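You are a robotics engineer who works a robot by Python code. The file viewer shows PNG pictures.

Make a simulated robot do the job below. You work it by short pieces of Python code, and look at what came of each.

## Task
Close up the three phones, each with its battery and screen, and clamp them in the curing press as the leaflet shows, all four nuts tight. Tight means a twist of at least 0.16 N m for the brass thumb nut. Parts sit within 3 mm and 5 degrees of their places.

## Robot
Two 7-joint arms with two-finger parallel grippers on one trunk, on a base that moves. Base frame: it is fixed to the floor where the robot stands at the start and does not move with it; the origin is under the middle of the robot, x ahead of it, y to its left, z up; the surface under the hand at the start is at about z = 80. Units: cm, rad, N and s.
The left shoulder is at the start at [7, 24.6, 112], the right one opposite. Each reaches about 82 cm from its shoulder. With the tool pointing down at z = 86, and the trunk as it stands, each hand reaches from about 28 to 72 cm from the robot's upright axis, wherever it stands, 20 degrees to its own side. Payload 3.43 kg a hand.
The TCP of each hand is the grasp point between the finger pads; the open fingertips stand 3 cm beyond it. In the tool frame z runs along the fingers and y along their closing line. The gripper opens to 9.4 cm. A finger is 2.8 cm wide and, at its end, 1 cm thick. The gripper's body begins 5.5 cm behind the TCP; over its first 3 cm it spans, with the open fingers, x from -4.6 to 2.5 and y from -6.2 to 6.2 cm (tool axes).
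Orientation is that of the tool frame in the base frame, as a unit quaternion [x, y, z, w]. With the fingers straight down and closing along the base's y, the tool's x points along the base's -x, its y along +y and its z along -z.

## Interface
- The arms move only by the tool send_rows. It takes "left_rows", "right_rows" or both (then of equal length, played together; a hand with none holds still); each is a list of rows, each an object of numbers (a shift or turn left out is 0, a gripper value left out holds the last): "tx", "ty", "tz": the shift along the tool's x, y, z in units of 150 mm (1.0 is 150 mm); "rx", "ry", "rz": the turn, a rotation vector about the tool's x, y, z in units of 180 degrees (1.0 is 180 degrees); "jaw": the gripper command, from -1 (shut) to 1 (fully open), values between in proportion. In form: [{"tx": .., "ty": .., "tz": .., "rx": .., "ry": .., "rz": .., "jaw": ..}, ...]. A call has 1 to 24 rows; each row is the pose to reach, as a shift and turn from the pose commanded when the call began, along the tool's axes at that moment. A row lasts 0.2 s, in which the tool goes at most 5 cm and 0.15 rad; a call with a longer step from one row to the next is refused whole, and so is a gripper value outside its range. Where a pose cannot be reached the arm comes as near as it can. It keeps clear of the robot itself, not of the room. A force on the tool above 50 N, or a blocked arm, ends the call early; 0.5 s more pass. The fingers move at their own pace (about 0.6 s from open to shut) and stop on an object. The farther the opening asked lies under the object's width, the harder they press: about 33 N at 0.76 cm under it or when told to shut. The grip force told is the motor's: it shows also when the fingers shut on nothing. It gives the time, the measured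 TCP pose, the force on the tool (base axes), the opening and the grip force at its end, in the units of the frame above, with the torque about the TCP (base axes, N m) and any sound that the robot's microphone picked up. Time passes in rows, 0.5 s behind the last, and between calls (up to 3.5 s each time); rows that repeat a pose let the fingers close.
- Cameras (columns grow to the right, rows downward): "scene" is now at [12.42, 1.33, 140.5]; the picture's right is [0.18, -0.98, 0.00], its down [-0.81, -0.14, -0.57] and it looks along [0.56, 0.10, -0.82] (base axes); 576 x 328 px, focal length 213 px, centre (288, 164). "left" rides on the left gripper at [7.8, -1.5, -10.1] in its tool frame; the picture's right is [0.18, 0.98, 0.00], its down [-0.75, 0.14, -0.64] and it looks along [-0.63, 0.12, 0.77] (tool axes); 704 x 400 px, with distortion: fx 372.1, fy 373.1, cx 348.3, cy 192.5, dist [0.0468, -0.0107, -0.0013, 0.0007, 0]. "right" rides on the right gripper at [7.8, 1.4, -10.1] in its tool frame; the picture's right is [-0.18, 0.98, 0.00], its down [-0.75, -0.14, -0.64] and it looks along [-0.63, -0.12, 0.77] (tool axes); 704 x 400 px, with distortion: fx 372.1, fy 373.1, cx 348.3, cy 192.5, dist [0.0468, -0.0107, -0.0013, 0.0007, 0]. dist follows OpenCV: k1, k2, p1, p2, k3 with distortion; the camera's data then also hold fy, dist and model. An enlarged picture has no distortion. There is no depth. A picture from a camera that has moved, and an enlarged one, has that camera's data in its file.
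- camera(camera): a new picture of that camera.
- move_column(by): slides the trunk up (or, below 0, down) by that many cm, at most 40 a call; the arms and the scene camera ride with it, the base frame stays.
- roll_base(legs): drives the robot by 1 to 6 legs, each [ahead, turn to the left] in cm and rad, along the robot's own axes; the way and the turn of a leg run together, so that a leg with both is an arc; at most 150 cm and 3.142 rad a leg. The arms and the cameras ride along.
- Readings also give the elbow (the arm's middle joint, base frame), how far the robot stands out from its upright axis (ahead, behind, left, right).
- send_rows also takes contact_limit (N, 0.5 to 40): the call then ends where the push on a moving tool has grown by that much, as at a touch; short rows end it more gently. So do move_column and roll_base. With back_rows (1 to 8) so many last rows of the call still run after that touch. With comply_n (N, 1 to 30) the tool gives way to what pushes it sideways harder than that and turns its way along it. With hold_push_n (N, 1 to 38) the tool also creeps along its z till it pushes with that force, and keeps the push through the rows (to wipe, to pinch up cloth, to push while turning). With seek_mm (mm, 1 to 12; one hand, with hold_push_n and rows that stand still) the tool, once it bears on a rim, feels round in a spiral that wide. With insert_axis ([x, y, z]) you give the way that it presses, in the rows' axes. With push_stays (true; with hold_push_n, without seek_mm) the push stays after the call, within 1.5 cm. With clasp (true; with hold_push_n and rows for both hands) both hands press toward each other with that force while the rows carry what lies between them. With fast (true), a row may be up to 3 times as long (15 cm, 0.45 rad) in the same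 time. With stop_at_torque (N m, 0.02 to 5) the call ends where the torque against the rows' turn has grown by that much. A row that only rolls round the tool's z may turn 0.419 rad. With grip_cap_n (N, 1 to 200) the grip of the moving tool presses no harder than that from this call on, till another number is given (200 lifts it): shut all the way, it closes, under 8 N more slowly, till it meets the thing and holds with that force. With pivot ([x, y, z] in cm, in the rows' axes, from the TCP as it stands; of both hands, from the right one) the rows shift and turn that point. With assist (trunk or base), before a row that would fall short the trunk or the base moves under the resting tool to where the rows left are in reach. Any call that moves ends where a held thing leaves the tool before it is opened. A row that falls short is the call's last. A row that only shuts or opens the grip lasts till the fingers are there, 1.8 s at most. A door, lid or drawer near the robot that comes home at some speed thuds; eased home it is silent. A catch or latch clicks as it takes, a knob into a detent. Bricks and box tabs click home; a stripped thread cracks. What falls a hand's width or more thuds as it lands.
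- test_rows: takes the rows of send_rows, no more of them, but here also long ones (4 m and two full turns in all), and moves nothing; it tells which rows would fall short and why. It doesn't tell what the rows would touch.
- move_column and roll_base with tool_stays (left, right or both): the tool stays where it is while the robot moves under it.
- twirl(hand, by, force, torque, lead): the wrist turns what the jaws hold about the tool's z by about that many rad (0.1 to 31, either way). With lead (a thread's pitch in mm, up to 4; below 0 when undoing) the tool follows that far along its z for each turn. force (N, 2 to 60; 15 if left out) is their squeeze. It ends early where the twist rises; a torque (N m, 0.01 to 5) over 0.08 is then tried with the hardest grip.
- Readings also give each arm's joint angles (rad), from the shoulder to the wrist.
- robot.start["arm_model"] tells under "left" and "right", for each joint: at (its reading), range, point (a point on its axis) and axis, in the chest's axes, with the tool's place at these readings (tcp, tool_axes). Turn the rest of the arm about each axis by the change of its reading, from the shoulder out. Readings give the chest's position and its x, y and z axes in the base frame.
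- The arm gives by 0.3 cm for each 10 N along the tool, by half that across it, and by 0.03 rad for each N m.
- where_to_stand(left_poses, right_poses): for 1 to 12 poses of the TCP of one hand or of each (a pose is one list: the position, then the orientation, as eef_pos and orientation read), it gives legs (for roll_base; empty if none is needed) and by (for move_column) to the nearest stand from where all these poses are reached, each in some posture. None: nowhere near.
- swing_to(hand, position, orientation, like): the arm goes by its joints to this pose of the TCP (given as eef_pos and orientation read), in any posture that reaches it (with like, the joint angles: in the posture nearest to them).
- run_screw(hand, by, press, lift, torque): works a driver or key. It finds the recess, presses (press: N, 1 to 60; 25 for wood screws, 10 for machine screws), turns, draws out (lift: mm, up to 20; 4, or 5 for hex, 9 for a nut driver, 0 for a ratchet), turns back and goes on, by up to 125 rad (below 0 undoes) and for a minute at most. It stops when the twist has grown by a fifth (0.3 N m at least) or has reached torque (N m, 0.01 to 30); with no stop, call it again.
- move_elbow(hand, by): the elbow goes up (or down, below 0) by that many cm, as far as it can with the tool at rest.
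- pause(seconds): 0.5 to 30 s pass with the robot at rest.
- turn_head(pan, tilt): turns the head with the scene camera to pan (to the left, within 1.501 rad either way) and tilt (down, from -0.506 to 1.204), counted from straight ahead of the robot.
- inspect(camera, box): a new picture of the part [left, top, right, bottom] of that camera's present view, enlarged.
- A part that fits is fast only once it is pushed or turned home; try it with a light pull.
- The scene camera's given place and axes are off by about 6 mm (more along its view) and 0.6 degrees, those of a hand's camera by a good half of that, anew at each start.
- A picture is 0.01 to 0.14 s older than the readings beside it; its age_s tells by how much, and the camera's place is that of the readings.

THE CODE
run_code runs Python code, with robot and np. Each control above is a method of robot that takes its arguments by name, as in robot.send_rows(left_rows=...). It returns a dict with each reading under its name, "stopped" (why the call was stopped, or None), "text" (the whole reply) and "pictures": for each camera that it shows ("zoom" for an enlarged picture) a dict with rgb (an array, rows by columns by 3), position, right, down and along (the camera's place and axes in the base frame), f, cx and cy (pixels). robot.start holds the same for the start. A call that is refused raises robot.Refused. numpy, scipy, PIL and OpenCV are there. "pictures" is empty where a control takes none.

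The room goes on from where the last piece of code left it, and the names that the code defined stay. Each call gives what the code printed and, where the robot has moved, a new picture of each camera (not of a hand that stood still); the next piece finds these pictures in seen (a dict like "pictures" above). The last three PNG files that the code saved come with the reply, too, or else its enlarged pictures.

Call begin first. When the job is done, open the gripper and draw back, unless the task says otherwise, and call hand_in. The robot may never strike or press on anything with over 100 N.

Request:
begin()

```text
The code runs in /workdir/runs/start0.
time_s: 0.0
left_eef_pos: [42.79, 24.12, 113.05]
left_orientation: [0.0, 1.0, 0.001, 0.0]
left_wrist_force: [-0.4, -0.6, 0.0]
left_moment: [0.01, -0.03, -0.01]
left_gripper_width: 9.4
left_gripper_force: 0.0
left_joint angles: [2.96, 0.644, 0.471, 1.911, -0.152, -1.688, 1.096]
left_elbow: [13.76, 40.71, 135.21]
right_eef_pos: [35.4, -6.07, 109.9]
right_orientation: [0.001, 1.0, 0.0, 0.001]
right_wrist_force: [0.7, 0.3, 0.2]
right_moment: [0.02, 0.0, -0.02]
right_gripper_width: 9.4
right_gripper_force: 0.1
right_joint angles: [2.468, 0.559, 1.223, 2.042, 1.791, 1.712, -2.372]
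right_elbow: [23.94, -37.29, 131.58]
trunk travel left (down, up): [-70.0, 14.0]
robot x, y, heading: [0.14, -0.35, 0.001]
stands out: [48.7, 27.2, 48.8, 44.5]
chest position: [-0.11, 0.03, 112.1]
chest axes: [[1.0, 0.0, -0.0001], [0.0, 1.0, -0.0001], [0.0001, 0.0001, 1.0]]
head pan, tilt: [0.176, 0.963]
at 0 s; pictures: scene, right, left
```

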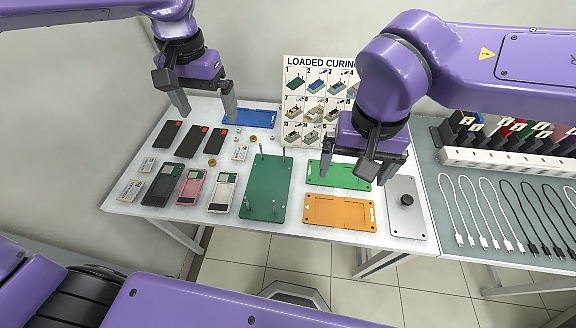

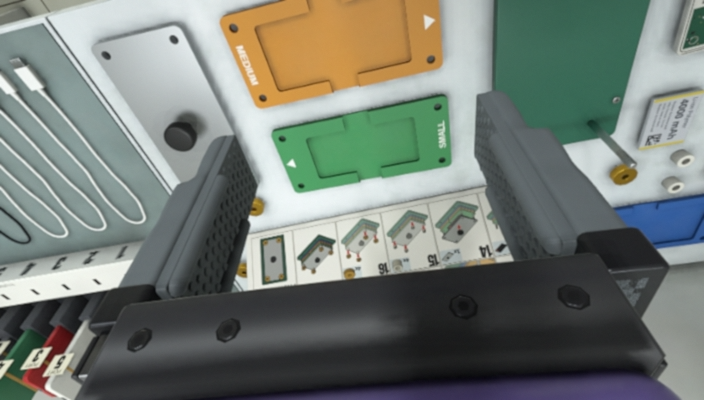

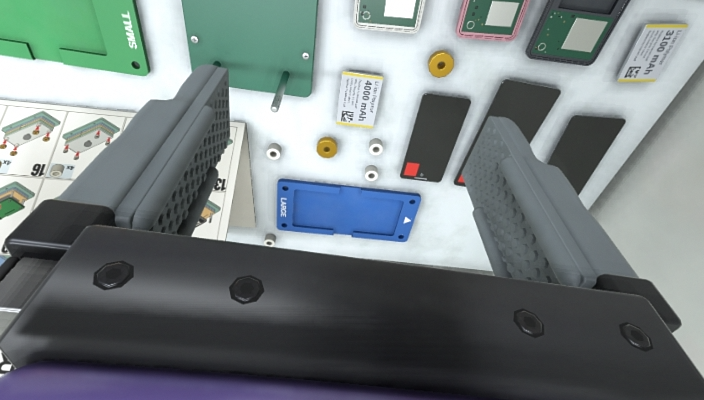

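```python
import numpy as np
from PIL import Image
print(robot.start.keys())
print(robot.start["arm_model"])
r=robot.inspect(camera="scene", box=[270,45,390,155])
print(r['text'])
r=robot.inspect(camera="scene", box=[100,95,300,230])
```

```text
dict_keys(['stopped', 'text', 'time_s', 'left_eef_pos', 'left_orientation', 'left_wrist_force', 'left_moment', 'left_gripper_width', 'left_gripper_force', 'left_joint angles', 'left_elbow', 'right_eef_pos', 'right_orientation', 'right_wrist_force', 'right_moment', 'right_gripper_width', 'right_gripper_force', 'right_joint angles', 'right_elbow', 'trunk travel left (down, up)', 'robot x, y, heading', 'stands out', 'chest position', 'chest axes', 'head pan, tilt', 'pictures', 'arm_model'])
{'left': {'at': [2.96008, 0.64368, 0.47159, 1.91183, -0.15167, -1.68808, 1.09572], 'range': [[-1.15192, 2.96706], [-0.40143, 2.56563], [-2.56563, 2.56563], [0.03491, 2.51327], [-2.86234, 2.86234], [-2.86234, 2.86234], [-3.00197, 3.00197]], 'point': [[6.99, 17.7, 0.01], [6.99, 24.62, 0.01], [8.24, 29.83, 6.84], [13.91, 40.92, 23.11], [24.05, 36.42, 23.68], [42.79, 24.07, 20.0], [42.79, 24.07, 14.5]], 'axis': [[0.0, -1.0, -0.0001], [-0.9836, 0.0, 0.1804], [-0.1443, -0.6001, -0.7868], [0.3503, 0.7126, -0.6078], [-0.8238, 0.5432, 0.162], [-0.7703, -0.3964, 0.4995], [-0.0007, -0.0003, 1.0]], 'slides': [False, False, False, False, False, False, False], 'tcp': [42.8, 24.07, 1.0], 'tool_axes': [[-1.0, -0.0002, -0.0007], [-0.0002, 1.0, 0.0003], [0.0007, 0.0003, -1.0]]}, 'right': {'at': [2.4672, 0.55833, 1.2233, 2.04291, 1.79106, 1.71182, -2.37138], 'range': [[-1.15192, 2.96706], [-0.40143, 2.56563], [-2.56563, 2.56563], [0.03491, 2.51327], [-2.86234, 2.86234], [-2.86234, 2.86234], [-3.00197, 3.00197]], 'point': [[6.99, -17.71, 0.01], [6.99, -24.63, 0.01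], [11.59, -29.24, 5.76], [24.03, -37.61, 19.71], [29.13, -27.75, 20.16], [35.34, -6.12, 16.88], [35.35, -6.12, 11.38]], 'axis': [[0.0, -1.0, -0.0001], [0.7811, 0.0, -0.6244], [0.5296, -0.5298, 0.6625], [-0.6218, 0.2888, 0.728], [0.2731, 0.9512, -0.144], [-0.6013, 0.6227, -0.5007], [0.0013, 0.0004, -1.0]], 'slides': [False, False, False, False, False, False, False], 'tcp': [35.37, -6.11, -2.12], 'tool_axes': [[-1.0, 0.0016, -0.0013], [0.0016, 1.0, 0.0004], [0.0013, 0.0004, -1.0]]}}
2.98 times; it has an f, cx and cy of its own
at 0 s; pictures: 002_zoom.png, 003_zoom.png
```

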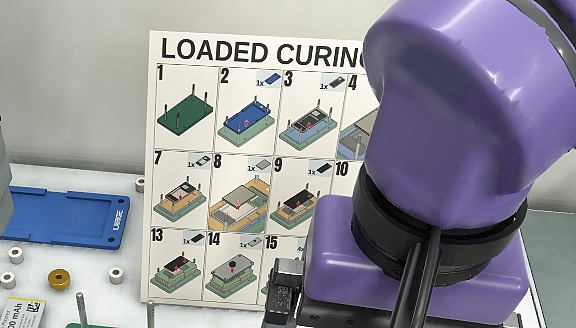

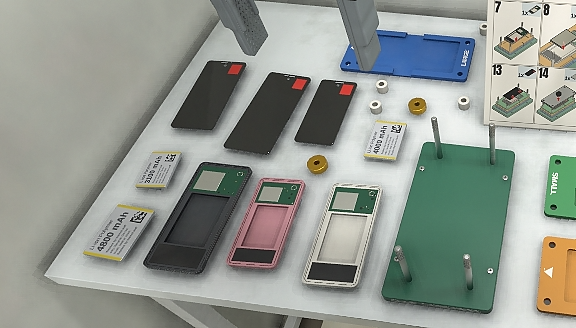

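```python
from scipy.spatial.transform import Rotation as R
import cv2, math
S={'last':robot.start}
CMD={}
for h in ('left','right'):
    CMD[h]=[np.array(robot.start[h+'_eef_pos'],float), R.from_quat(robot.start[h+'_orientation'])]
def upd(r):
    if 'left_eef_pos' in r or 'right_eef_pos' in r:
        S['last']={**S['last'],**r}
    return r
def pose(h):
    r=S['last']; return np.array(r[h+'_eef_pos'],float), R.from_quat(r[h+'_orientation'])
def brief(r,h=None):
    hs=[h] if h else ['left','right']
    for h in hs:
        if h+'_eef_pos' in r:
            print(h,'t',r.get('time_s'),'p',r[h+'_eef_pos'],'q',r[h+'_orientation'],'F',r[h+'_wrist_force'],'M',r[h+'_moment'],'w',r[h+'_gripper_width'],'gf',r[h+'_gripper_force'],'stop',r['stopped'])
def down(yaw=0.0):
    # fingers down, turned by yaw (deg) about base z
    return R.from_euler('z',yaw,degrees=True)*R.from_quat([0,1,0,0])
def mkrow(p0,R0,p,Rt,jaw=None):
    t=R0.inv().apply(p-p0)/15.0
    rv=(R0.inv()*Rt).as_rotvec()/np.pi
    d=dict(tx=float(t[0]),ty=float(t[1]),tz=float(t[2]),rx=float(rv[0]),ry=float(rv[1]),rz=float(rv[2]))
    if jaw is not None: d['jaw']=float(jaw)
    return d
r=robot.send_rows(right_rows=[dict(ty=-4.0*i/15, tz=-0.5*i/15) for i in range(1,8)])
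upd(r); print(r['text'])
```

```text
time_s: 2.0
left_eef_pos: [42.8, 24.08, 113.04]
left_orientation: [0.0, 1.0, 0.001, 0.0]
left_wrist_force: [0.6, 0.3, 0.1]
left_moment: [0.02, -0.01, 0.01]
left_gripper_width: 9.4
left_gripper_force: 0.0
left_joint angles: [2.958, 0.644, 0.471, 1.913, -0.154, -1.686, 1.094]
left_elbow: [14.15, 41.0, 135.22]
right_eef_pos: [35.34, -26.95, 112.49]
right_orientation: [0.001, 1.0, 0.001, 0.0]
right_wrist_force: [-0.2, -0.9, -0.4]
right_moment: [-0.01, 0.01, 0.0]
right_gripper_width: 9.4
right_gripper_force: 0.1
right_joint angles: [2.955, 1.143, 0.721, 2.178, 1.487, 2.11, -3.012]
right_elbow: [12.04, -50.41, 125.2]
right hand out of reach, approached as far as the arm can: row 6 (row 6: joint 1, 7 at its end (1 is at the shoulder); short by 3.0 cm and 0.0 rad)
right joints allow a turn about the tool's z of: [5.934, 0.0]
trunk travel left (down, up): [-70.0, 14.0]
robot x, y, heading: [0.14, -0.35, 0.001]
stands out: [48.7, 27.2, 48.7, 57.9]
chest position: [-0.01, -0.04, 112.11]
chest axes: [[1.0, 0.0, -0.0002], [0.0, 1.0, 0.0004], [0.0002, -0.0004, 1.0]]
head pan, tilt: [0.176, 0.963]
at 2 s; pictures: scene, right
```

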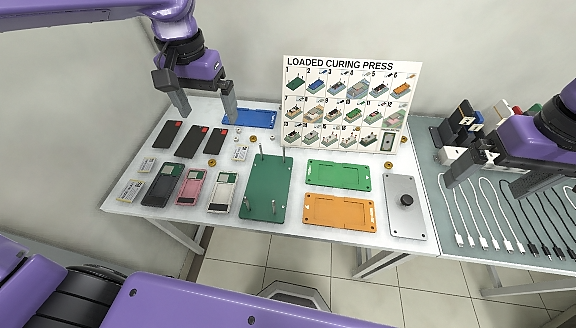

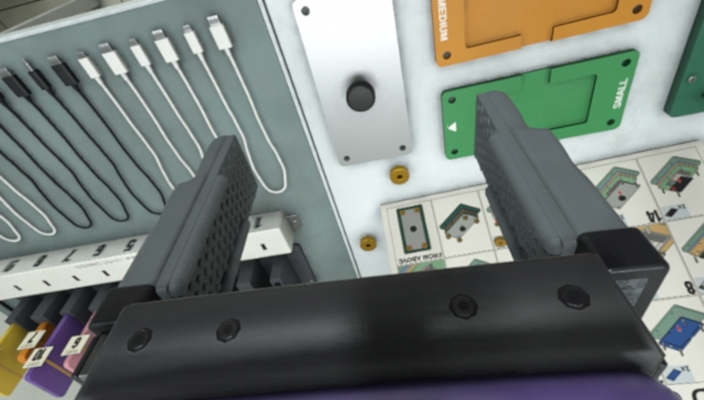

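```python
def zoom(cam,box,name,scale=2):
    r=robot.inspect(camera=cam,box=box)
    p=r['pictures']['zoom']
    im=Image.fromarray(p['rgb'].astype(np.uint8))
    if scale!=1: im=im.resize((im.width*scale,im.height*scale),Image.LANCZOS)
    im.save(name)
    return p
zoom('scene',[278,62,374,102],'a.png')
zoom('scene',[330,62,426,110],'b.png')
zoom('scene',[275,95,365,150],'c.png')
```

```text
at 2 s; pictures: a.png, b.png, c.png
```

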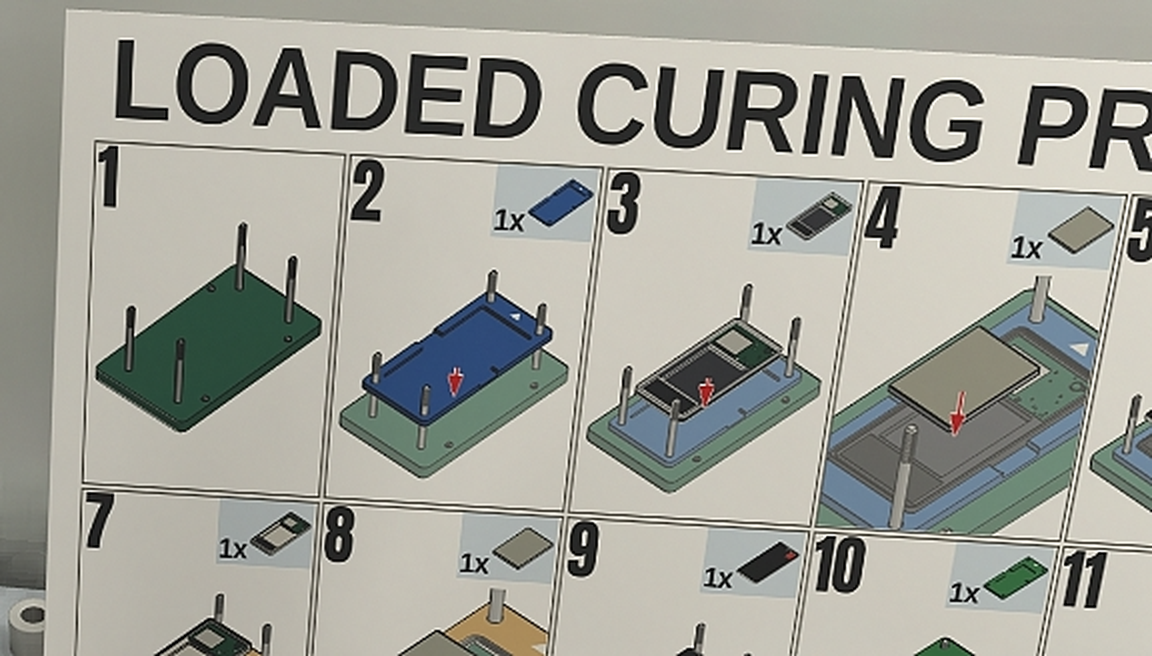

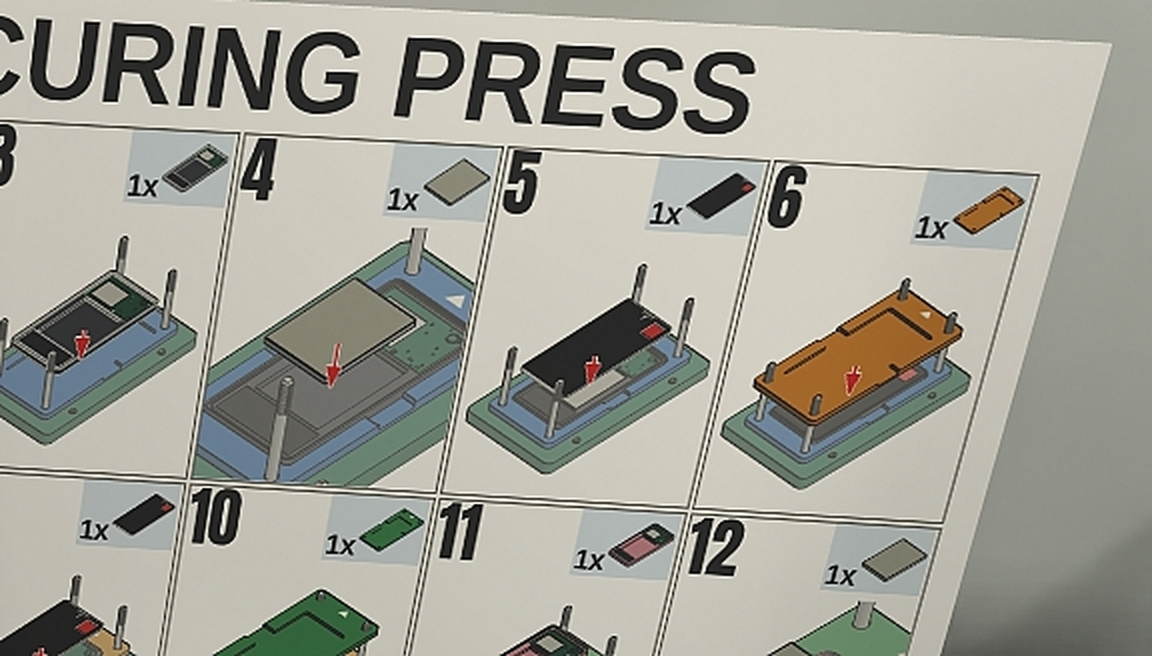

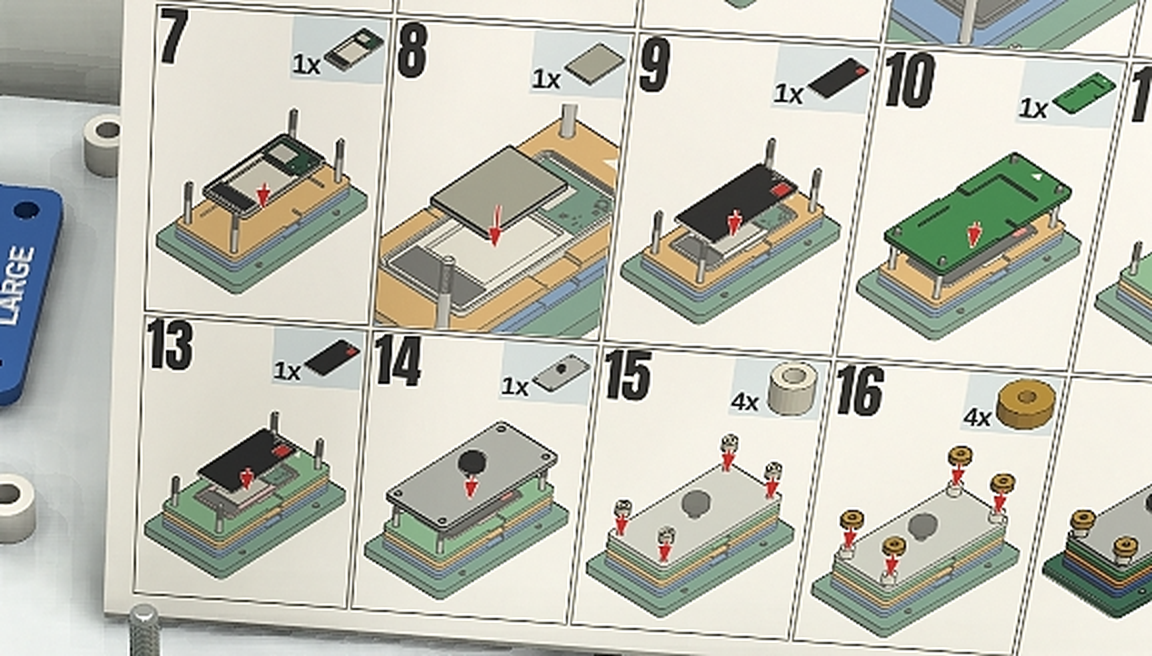

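```python
zoom('scene',[330,100,426,155],'a.png')
zoom('scene',[270,50,430,160],'b.png')
```

```text
at 2 s; pictures: a.png, b.png
```

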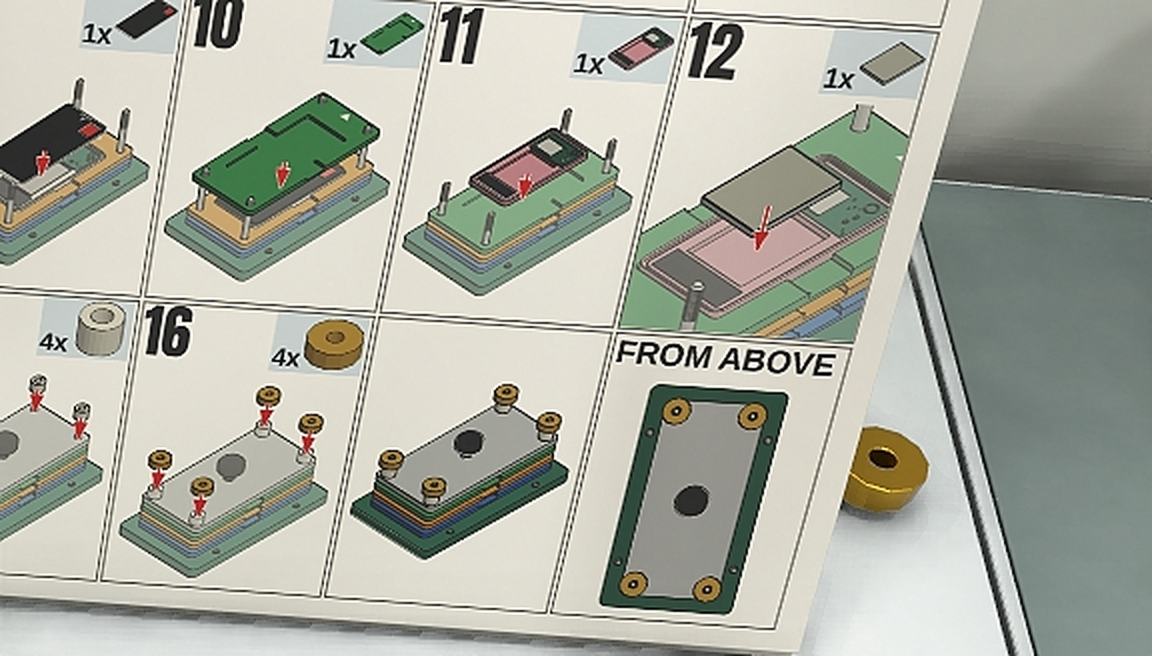

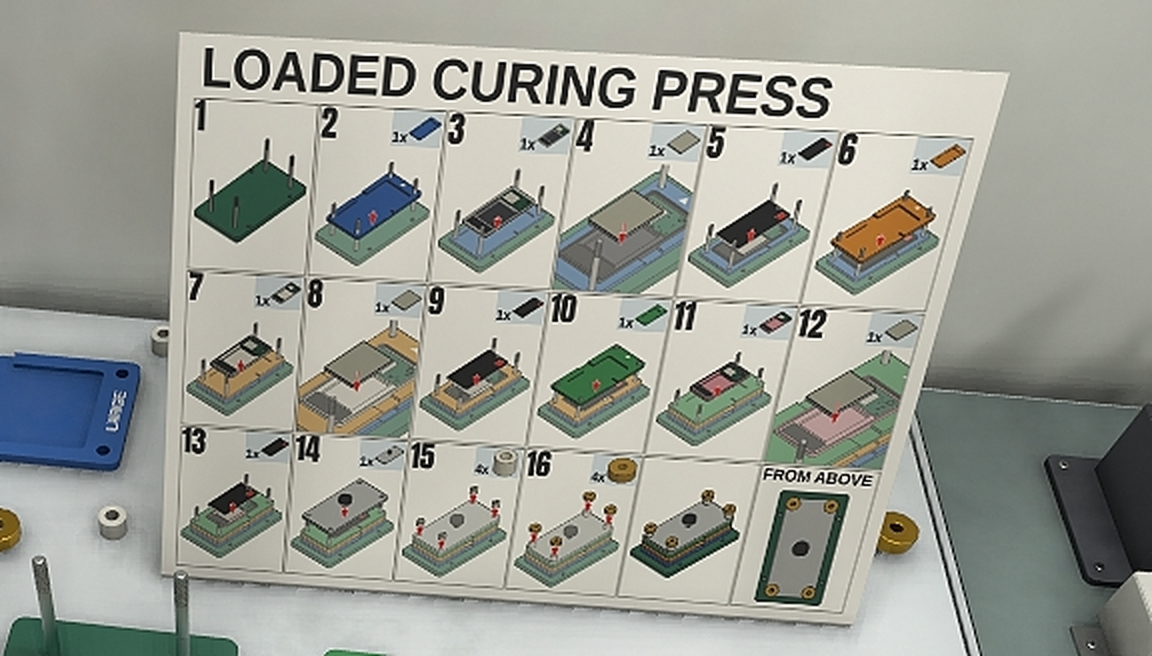

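```python
zoom('scene',[105,150,245,225],'a.png')
zoom('scene',[145,100,295,175],'b.png')
zoom('scene',[230,135,435,245],'c.png')
```

```text
at 2 s; pictures: a.png, b.png, c.png
```

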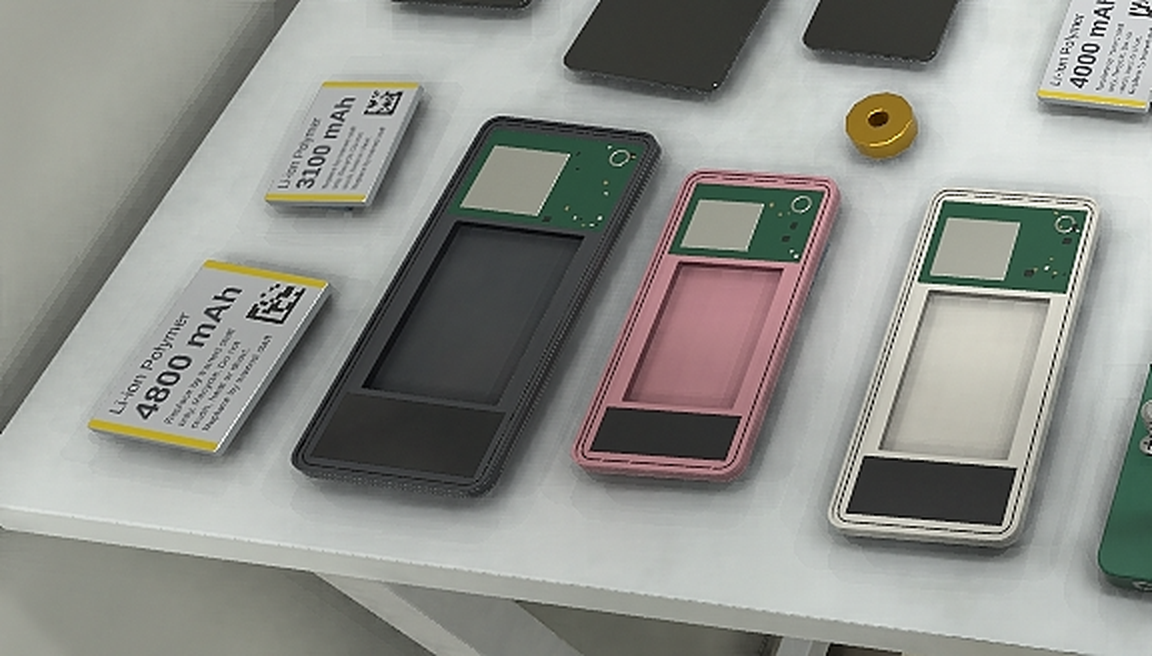

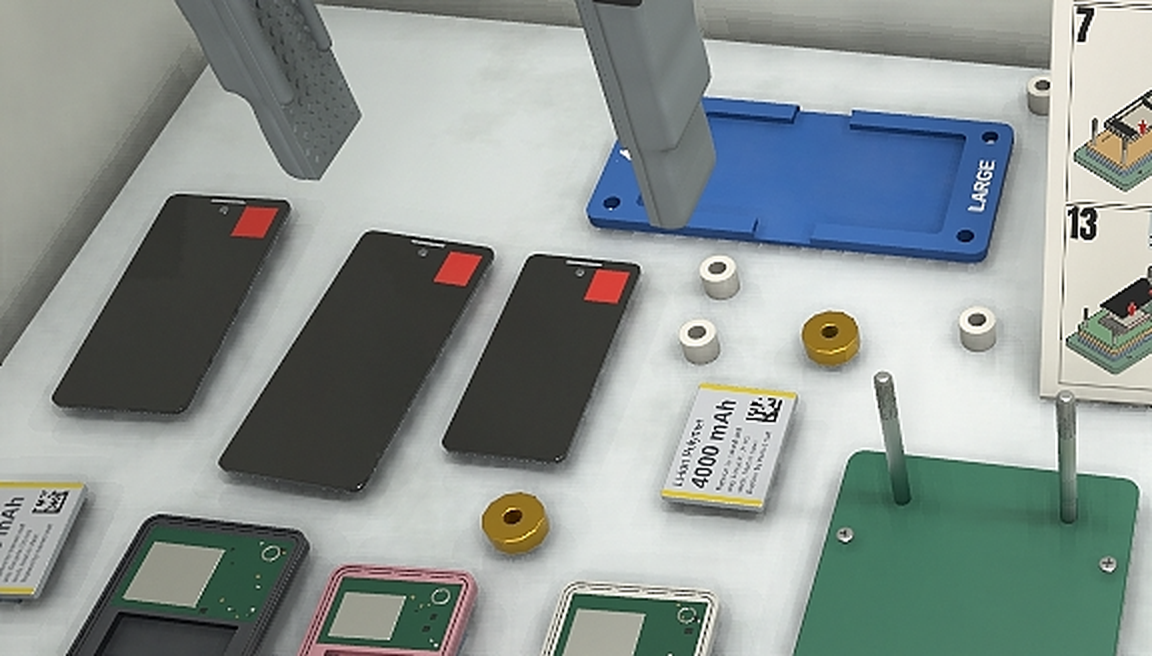

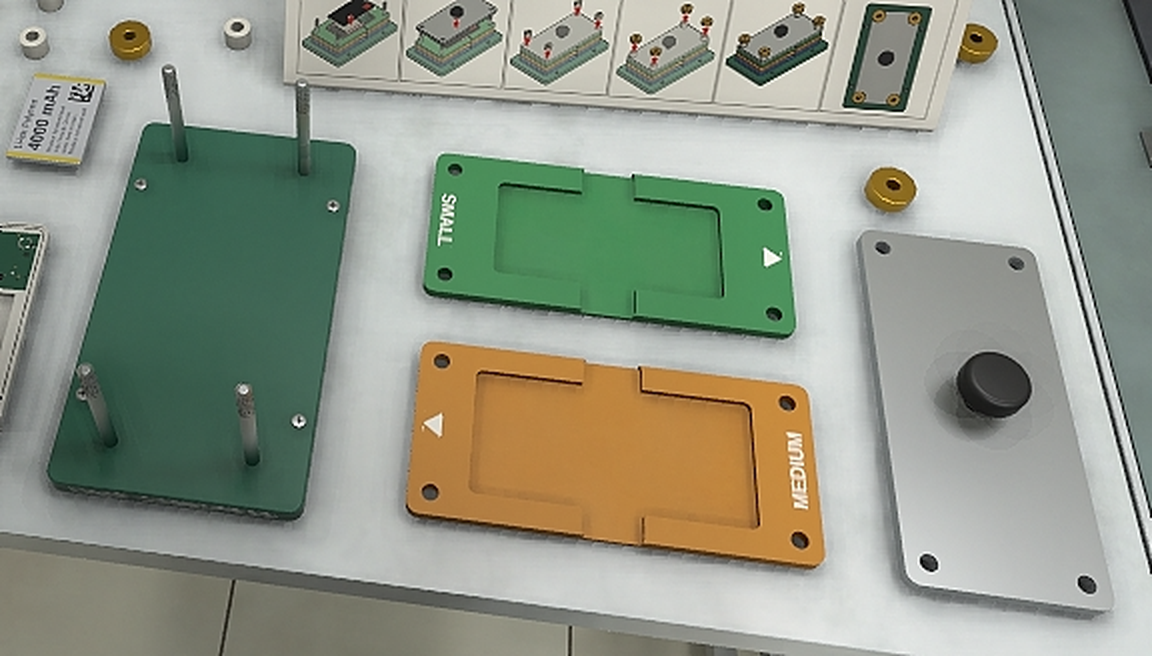

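```python
r=robot.camera(camera='scene'); P=r['pictures']['scene']
print({k:(v if k!='rgb' else v.shape) for k,v in P.items()})
r=robot.camera(camera='left'); P2=r['pictures']['left']
print({k:(v if k!='rgb' else v.shape) for k,v in P2.items()})
def camRt(P):
    return np.array([P['right'],P['down'],P['along']],float), np.array(P['position'],float)
def proj(P,X):
    Rm,c=camRt(P); Y=(np.asarray(X,float)-c)@Rm.T
    x=Y[...,0]/Y[...,2]; y=Y[...,1]/Y[...,2]
    if P.get('dist') is not None:
        k1,k2,p1,p2,k3=P['dist']; r2=x*x+y*y; f=1+k1*r2+k2*r2**2+k3*r2**3
        x,y=x*f+2*p1*x*y+p2*(r2+2*x*x), y*f+p1*(r2+2*y*y)+2*p2*x*y
    return np.stack([P['cx']+P['f']*x, P['cy']+P.get('fy',P['f'])*y],-1)
def ray(P,uv):
    uv=np.asarray(uv,float); Rm,c=camRt(P)
    x=(uv[...,0]-P['cx'])/P['f']; y=(uv[...,1]-P['cy'])/P.get('fy',P['f'])
    if P.get('dist') is not None:
        k1,k2,p1,p2,k3=P['dist']; x0,y0=x,y
        for _ in range(10):
            r2=x*x+y*y; f=1+k1*r2+k2*r2**2+k3*r2**3
            x,y=(x0-2*p1*x*y-p2*(r2+2*x*x))/f,(y0-p1*(r2+2*y*y)-2*p2*x*y)/f
    d=np.stack([x,y,np.ones_like(x)],-1)@Rm
    return c,d
def onz(P,uv,z):
    c,d=ray(P,uv); return c+d*((z-c[2])/d[...,2])[...,None]
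def ortho(P,xr,yr,z,ppc=20,grid=None):
    # picture up = +x, picture right = -y
    xs=xr[1]-(np.arange(int((xr[1]-xr[0])*ppc))+0.0)/ppc
    ys=yr[1]-(np.arange(int((yr[1]-yr[0])*ppc))+0.0)/ppc
    X,Y=np.meshgrid(xs,ys,indexing='ij')
    uv=proj(P,np.stack([X,Y,np.full_like(X,z)],-1)).astype(np.float32)
    im=cv2.remap(np.ascontiguousarray(P['rgb']).astype(np.uint8),uv[...,0],uv[...,1],cv2.INTER_CUBIC)
    if grid: im=drawgrid(im,xr,yr,ppc,grid)
    return im
def drawgrid(im,xr,yr,ppc,grid):
    im=im.copy(); ov=im.copy()
    for x in np.arange(np.ceil(xr[0]/grid)*grid,xr[1],grid):
        v=int(round((xr[1]-x)*ppc)); cv2.line(ov,(0,v),(im.shape[1],v),(255,0,255),1)
        cv2.putText(im,'%g'%x,(2,v-2),0,0.45,(255,0,0),1);cv2.putText(ov,'%g'%x,(2,v-2),0,0.45,(255,0,0),1)
    for y in np.arange(np.ceil(yr[0]/grid)*grid,yr[1],grid):
        u=int(round((yr[1]-y)*ppc)); cv2.line(ov,(u,0),(u,im.shape[0]),(255,0,255),1)
        cv2.putText(im,'%g'%y,(u+2,12),0,0.45,(255,0,0),1);cv2.putText(ov,'%g'%y,(u+2,12),0,0.45,(255,0,0),1)
    return cv2.addWeighted(im,0.7,ov,0.3,0)
Z1=robot.inspect(camera='scene',box=[95,85,295,235])['pictures']['zoom']
Z2=robot.inspect(camera='scene',box=[235,120,445,260])['pictures']['zoom']
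print({k:(v if k!='rgb' else v.shape) for k,v in Z1.items()})
Image.fromarray(ortho(Z1,(25,85),(0,62),80.5,16,5)).save('a.png')
Image.fromarray(ortho(Z2,(25,75),(-38,22),80.5,16,5)).save('b.png')
```

```text
{'position': array([ 12.43,   1.26, 140.57]), 'right': array([ 1.759e-01, -9.844e-01, -4.000e-04]), 'down': array([-0.8088, -0.1442, -0.5701]), 'along': array([ 0.5611,  0.1006, -0.8216]), 'f': 213.4, 'cx': 288.0, 'cy': 164.0, 'age_s': 0.049, 'rgb': (328, 576, 3)}
{'position': array([ 35.13,  22.64, 122.96]), 'right': array([-1.841e-01,  9.829e-01, -4.000e-04]), 'down': array([0.7543, 0.1416, 0.6412]), 'along': array([ 0.6302,  0.1177, -0.7674]), 'f': 372.1, 'cx': 348.3, 'cy': 192.5, 'fy': 373.1, 'dist': array([ 0.0468, -0.0107, -0.0013,  0.0007,  0.    ]), 'model': 'radial', 'age_s': 0.048, 'rgb': (400, 704, 3)}
{'position': array([ 12.43,   1.26, 140.57]), 'right': array([ 1.759e-01, -9.844e-01, -4.000e-04]), 'down': array([-0.8088, -0.1442, -0.5701]), 'along': array([ 0.5611,  0.1006, -0.8216]), 'f': 466.7, 'cx': 491.4, 'cy': 172.7, 'age_s': 0.049, 'rgb': (328, 576, 3)}
at 2 s; pictures: a.png, b.png
```

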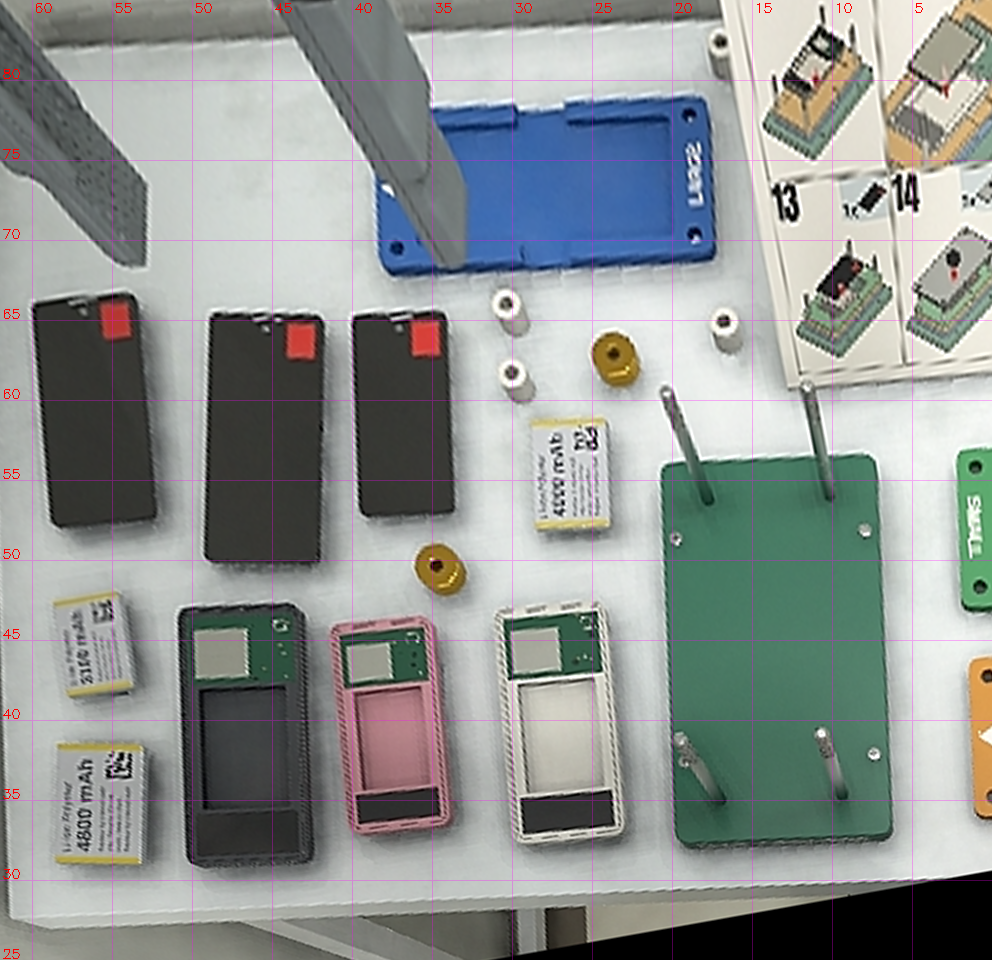

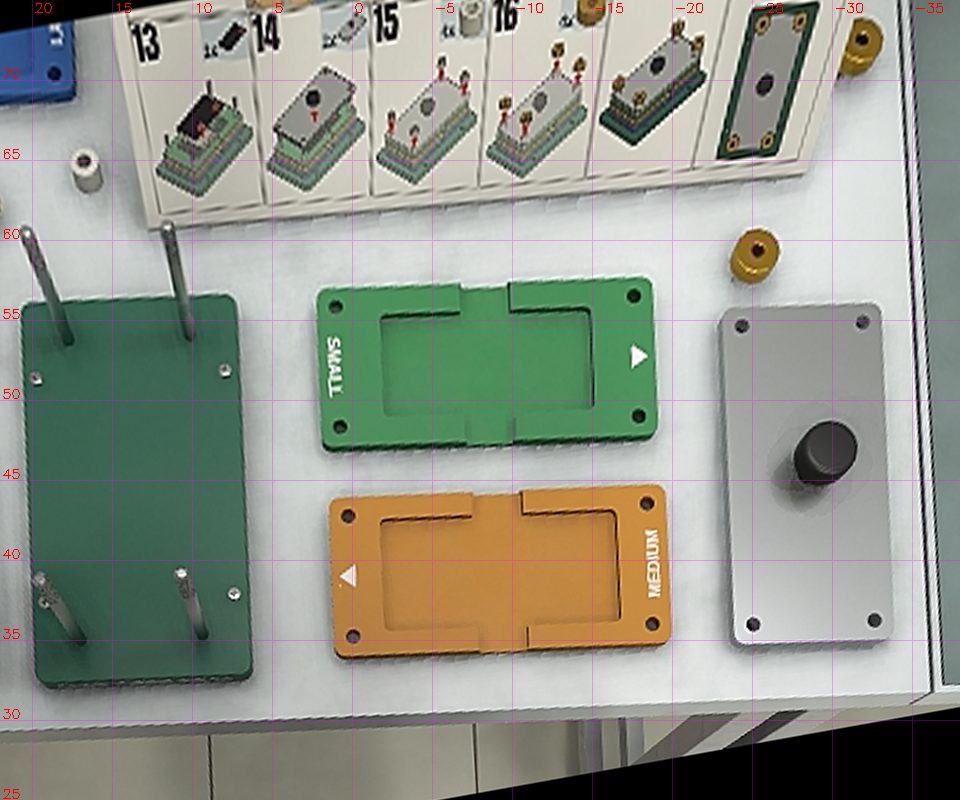

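```python
import time
for z in (100,104,106,108,110,112):
    a=onz(P,[283.8,55.3],z); b=onz(P,[422.3,61.8],z); print(z,a.round(1),b.round(1),np.linalg.norm(a-b).round(1))
print(onz(P,[[275,281],[318,290],[256,294]],25.), onz(P,[[275,281],[318,290]],35.))
def move(h,p=None,Rt=None,jaw=None,step=3.0,astep=0.12,hold=0,**kw):
    p0,R0=pose(h)
    p=p0 if p is None else np.array(p,float); Rt=R0 if Rt is None else Rt
    rv=(R0.inv()*Rt).as_rotvec()
    n=max(1,int(np.ceil(np.linalg.norm(p-p0)/step)),int(np.ceil(np.linalg.norm(rv)/astep)))
    if n+hold>24:
        k=20
        r=move(h,p0+(p-p0)*k/n,R0*R.from_rotvec(rv*k/n),jaw,step*1.001,astep*1.001,0,**kw)
        if r['stopped'] or 'out of reach' in r['text']: return r
        return move(h,p,Rt,jaw,step,astep,hold,**kw)
    rows=[mkrow(p0,R0,p0+(p-p0)*i/n,R0*R.from_rotvec(rv*i/n),jaw) for i in range(1,n+1)]
    rows+= [rows[-1]]*hold
    r=upd(robot.send_rows(**{h+'_rows':rows},**kw))
    flag(r); return r
def flag(r):
    if r['stopped']: print('STOPPED:',r['stopped'])
    for l in r['text'].split('\n'):
        if not any(l.startswith(k) for k in ('time_s','left_','right_','trunk travel','robot x','stands out','chest','head pan','at ')): print('  >>',l)
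# kinematics
AM=robot.start['arm_model']
def fk(h,q,full=False):
    m=AM[h]; Rr=np.eye(3); t=np.zeros(3); pts=[]; axs=[]
    for i in range(7):
        a=np.array(m['axis'][i]); a=a/np.linalg.norm(a); pt=np.array(m['point'][i])
        pts.append(Rr@pt+t); axs.append(Rr@a)
        Ri=R.from_rotvec(a*(q[i]-m['at'][i])).as_matrix()
        t=t+Rr@(pt-Ri@pt); Rr=Rr@Ri
    p=Rr@np.array(m['tcp'])+t; Rm=Rr@np.array(m['tool_axes']).T
    return (p,Rm,np.array(pts),np.array(axs)) if full else (p,Rm)
q=S['last']['right_joint angles']; p,Rm=fk('right',q); print(p+S['last']['chest position'],Rm.round(3))
```

```text
100 [ 86.5  16.  100. ] [ 90.7 -32.  100. ] 48.2
104 [ 79.2  14.6 104. ] [ 83.  -28.7 104. ] 43.5
106 [ 75.5  13.8 106. ] [ 79.1 -27.1 106. ] 41.1
108 [ 71.9  13.1 108. ] [ 75.3 -25.4 108. ] 38.7
110 [ 68.2  12.4 110. ] [ 71.4 -23.8 110. ] 36.3
112 [ 64.6  11.7 112. ] [ 67.6 -22.2 112. ] 34.0
[[ 23.32796156   9.56574644  25.        ]
 [ 23.23400294 -11.00571488  25.        ]
 [ 16.58425242  17.11671061  25.        ]] [[22.38498661  8.84706975 35.        ]
 [22.29915801 -9.94439145 35.        ]]
[ 35.2823028  -27.04785646 112.61826096] [[-1.     0.003  0.003]
 [ 0.003  1.     0.001]
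 [-0.003  0.001 -1.   ]]
at 2 s; pictures: none, as the robot has not moved
```

```python
r=upd(robot.turn_head(pan=0.9,tilt=0.9)); PL=r['pictures'].get('scene') or robot.camera(camera='scene')['pictures']['scene']
Image.fromarray(PL['rgb']).resize((1152,656),Image.LANCZOS).save('a.png')
r=upd(robot.turn_head(pan=0.0,tilt=1.2)); PD=r['pictures'].get('scene') or robot.camera(camera='scene')['pictures']['scene']
Image.fromarray(PD['rgb']).resize((1152,656),Image.LANCZOS).save('b.png')
r=upd(robot.turn_head(pan=0.25,tilt=0.98))
```

```text
at 6 s; pictures: scene, a.png, b.png
```

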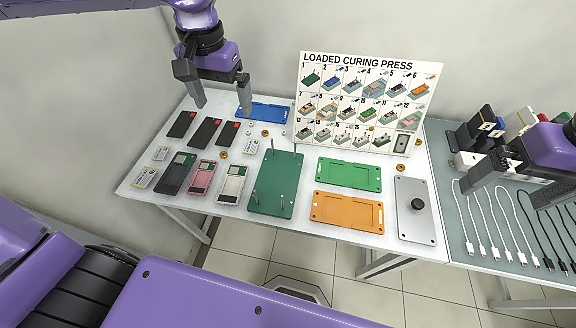

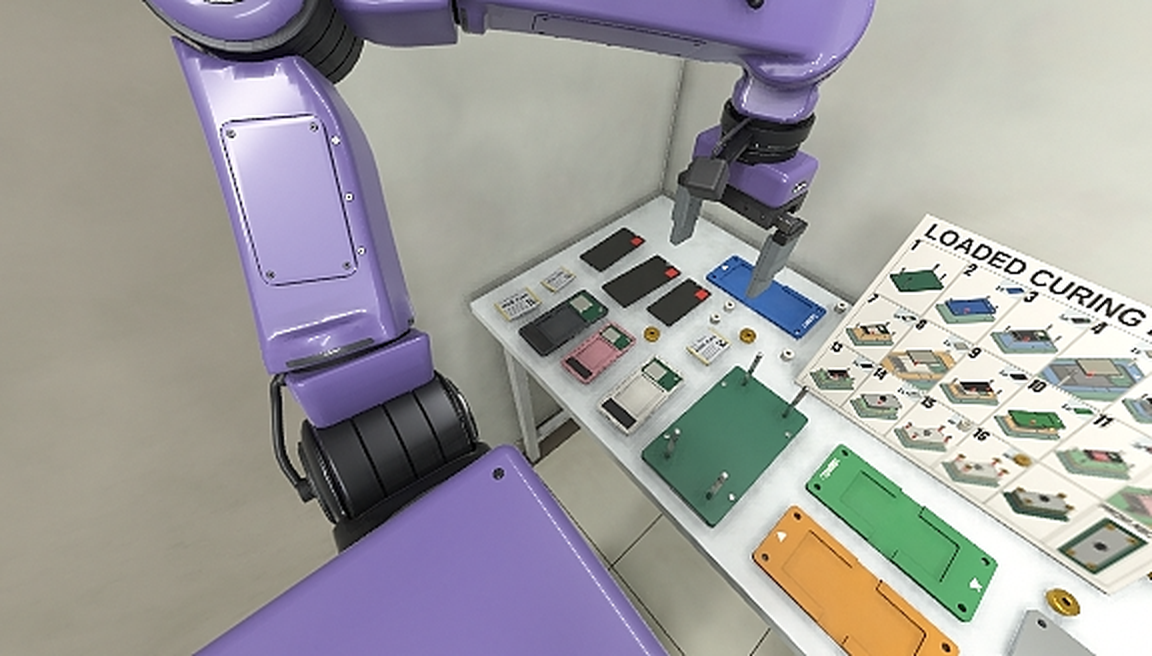

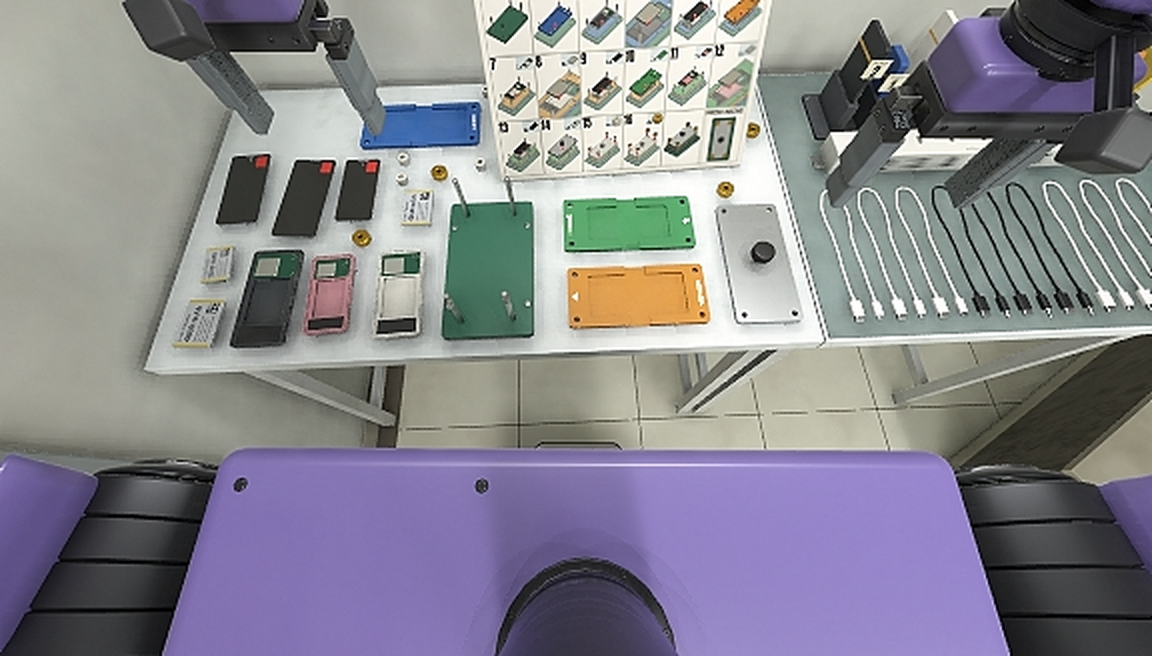

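```python
def tri(obs):
    A=np.zeros((3,3)); b=np.zeros(3)
    for Pp,uv in obs:
        c,d=ray(Pp,uv); d=d/np.linalg.norm(d); M=np.eye(3)-np.outer(d,d); A+=M; b+=M@c
    return np.linalg.solve(A,b)
print('table corners',onz(PL,np.array([[470,303],[666,196]])/2,80.).round(1), onz(PD,np.array([[145,370],[238,88],[823,343],[757,75]])/2,80.).round(1))
print('floor line',onz(PD,np.array([[403,375],[397,440],[388,440]])/2,0.).round(1), onz(PL,np.array([[535,462],[580,428]])/2,0.).round(1))
c,d1=ray(PL,[683/2,62/2]); c,d2=ray(PL,[667/2,170/2]); print(c,d1/np.hypot(*d1[:2]),d2/np.hypot(*d2[:2]))
zoom('scene',[150,0,260,110],'a.png')
zoom('scene',[150,200,350,320],'b.png')
```

```text
table corners [[28.  61.7 80. ]
 [82.6 62.6 80. ]] [[ 27.5  61.6  80. ]
 [ 82.9  64.2  80. ]
 [ 31.5 -36.2  80. ]
 [ 86.3 -35.   80. ]]
floor line [[48.2 58.   0. ]
 [27.  56.8  0. ]
 [27.  59.6  0. ]] [[32.9 57.3  0. ]
 [52.5 57.5  0. ]]
[  9.95   6.2  141.07] [ 0.77917612  0.62680505 -0.34706212] [ 0.78387135  0.62092327 -0.5898263 ]
at 6 s; pictures: a.png, b.png
```

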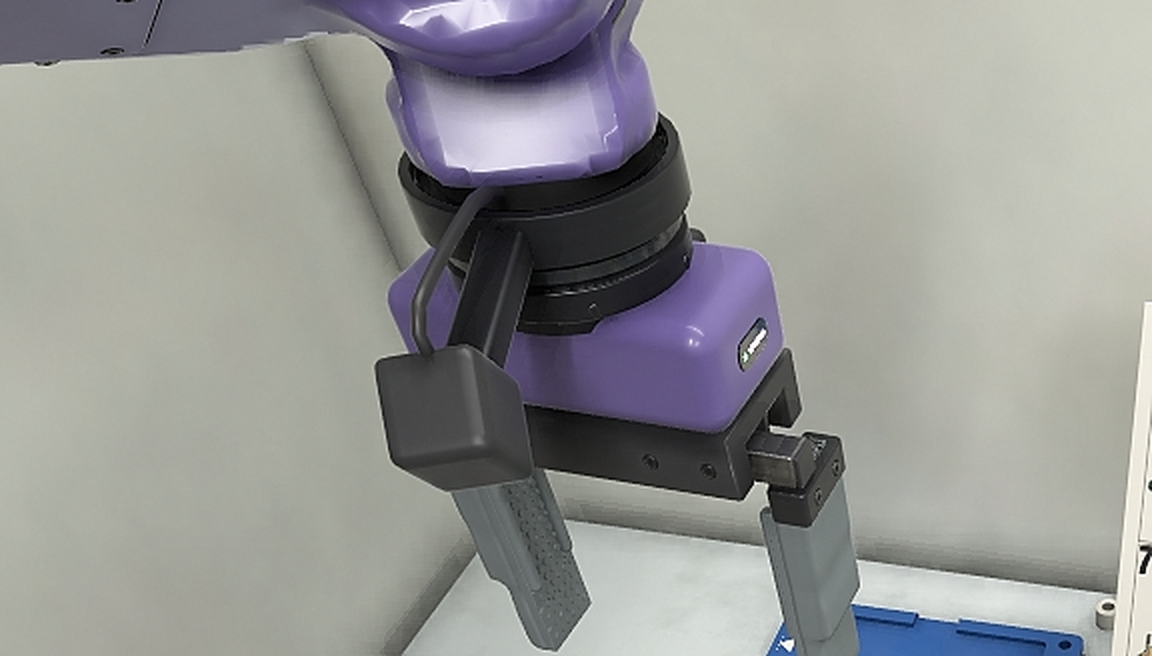

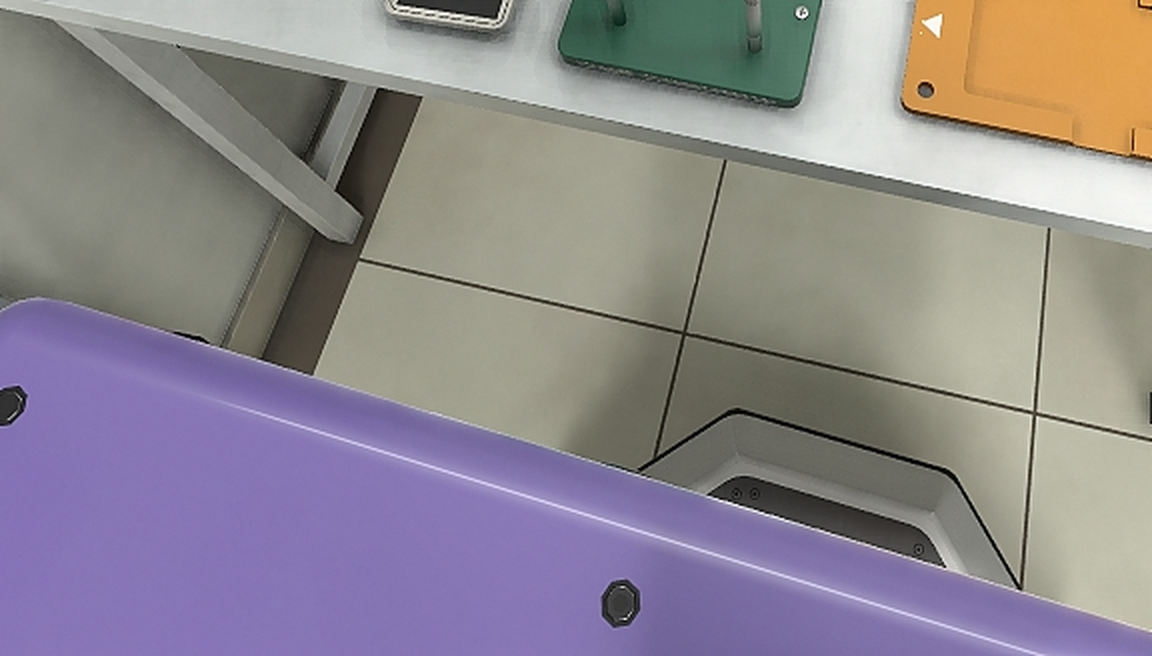

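```python
CORR={'left':np.zeros(6),'right':np.zeros(6),'scene':np.zeros(6)}
def fix(Pp,cam=None,corr=None):
    cam=cam or Pp['cam']; k=CORR[cam] if corr is None else corr
    raw=Pp.get('raw',Pp)
    Rm,c=camRt(raw); U,_,Vt=np.linalg.svd(Rm); Rm=U@Vt
    R2=R.from_rotvec(k[:3]).as_matrix()@Rm
    Q=dict(raw); Q.update(right=R2[0],down=R2[1],along=R2[2],position=c+Rm.T@k[3:],raw=raw,cam=cam)
    return Q
def full(cam):
    return fix(robot.camera(camera=cam)['pictures'][cam],cam)
def zbox(cam,box):
    return fix(robot.inspect(camera=cam,box=[float(b) for b in box])['pictures']['zoom'],cam)
def mosaic(cam,nx=3,ny=2,ymax=270):
    out=[]
    w=704/nx; hh=w*400/704
    for j in range(ny):
        for i in range(nx):
            y0=j*(ymax-hh)/max(1,ny-1)
            out.append(zbox(cam,[round(i*w),round(y0),round((i+1)*w),round(y0+hh)]))
    return out
VIEWS={'left':[],'right':[]}
def view(h,T,yaw,z=98,d=8,tilt=0):
    a=np.radians(yaw); p=np.array([T[0]-d*np.cos(a),T[1]-d*np.sin(a),z])
    Rt=down(yaw)*R.from_euler('y',tilt,degrees=True)
    r=move(h,p,Rt,hold=2); brief(r,h); print(r[h+'_joint angles'],r['stands out'])
    return r
def grab(h):
    V=dict(full=full(h),tiles=mosaic(h),pose=pose(h)); VIEWS[h].append(V); return V
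view('left',(48,25),0); V=grab('left')
print({k:(v if k not in('rgb','raw') else 0) for k,v in V['tiles'][1].items()})
Image.fromarray(V['tiles'][1]['rgb']).save('a.png')
```

```text
>> left joints allow a turn about the tool's z of: [4.538, -3.142]
left t 8.1 p [39.76, 24.99, 97.82] q [0.0, 1.0, 0.001, 0.0] F [0.2, -0.5, -0.8] M [-0.03, -0.01, -0.02] w 9.4 gf 0.0 stop None
[2.62, 1.025, 0.588, 2.225, -0.742, -1.538, 1.344] [45.3, 27.2, 56.3, 57.9]
{'position': array([ 32.19,  23.56, 107.95]), 'right': array([-0.18452664,  0.98282654, -0.00137952]), 'down': array([0.75314643, 0.14230549, 0.64227689]), 'along': array([ 0.63144309,  0.11747822, -0.76647146]), 'f': 1126.1, 'cx': 341.0, 'cy': 574.0, 'age_s': 0.026, 'rgb': 0, 'raw': 0, 'cam': 'left'}
at 8 s; pictures: scene, left, a.png
```

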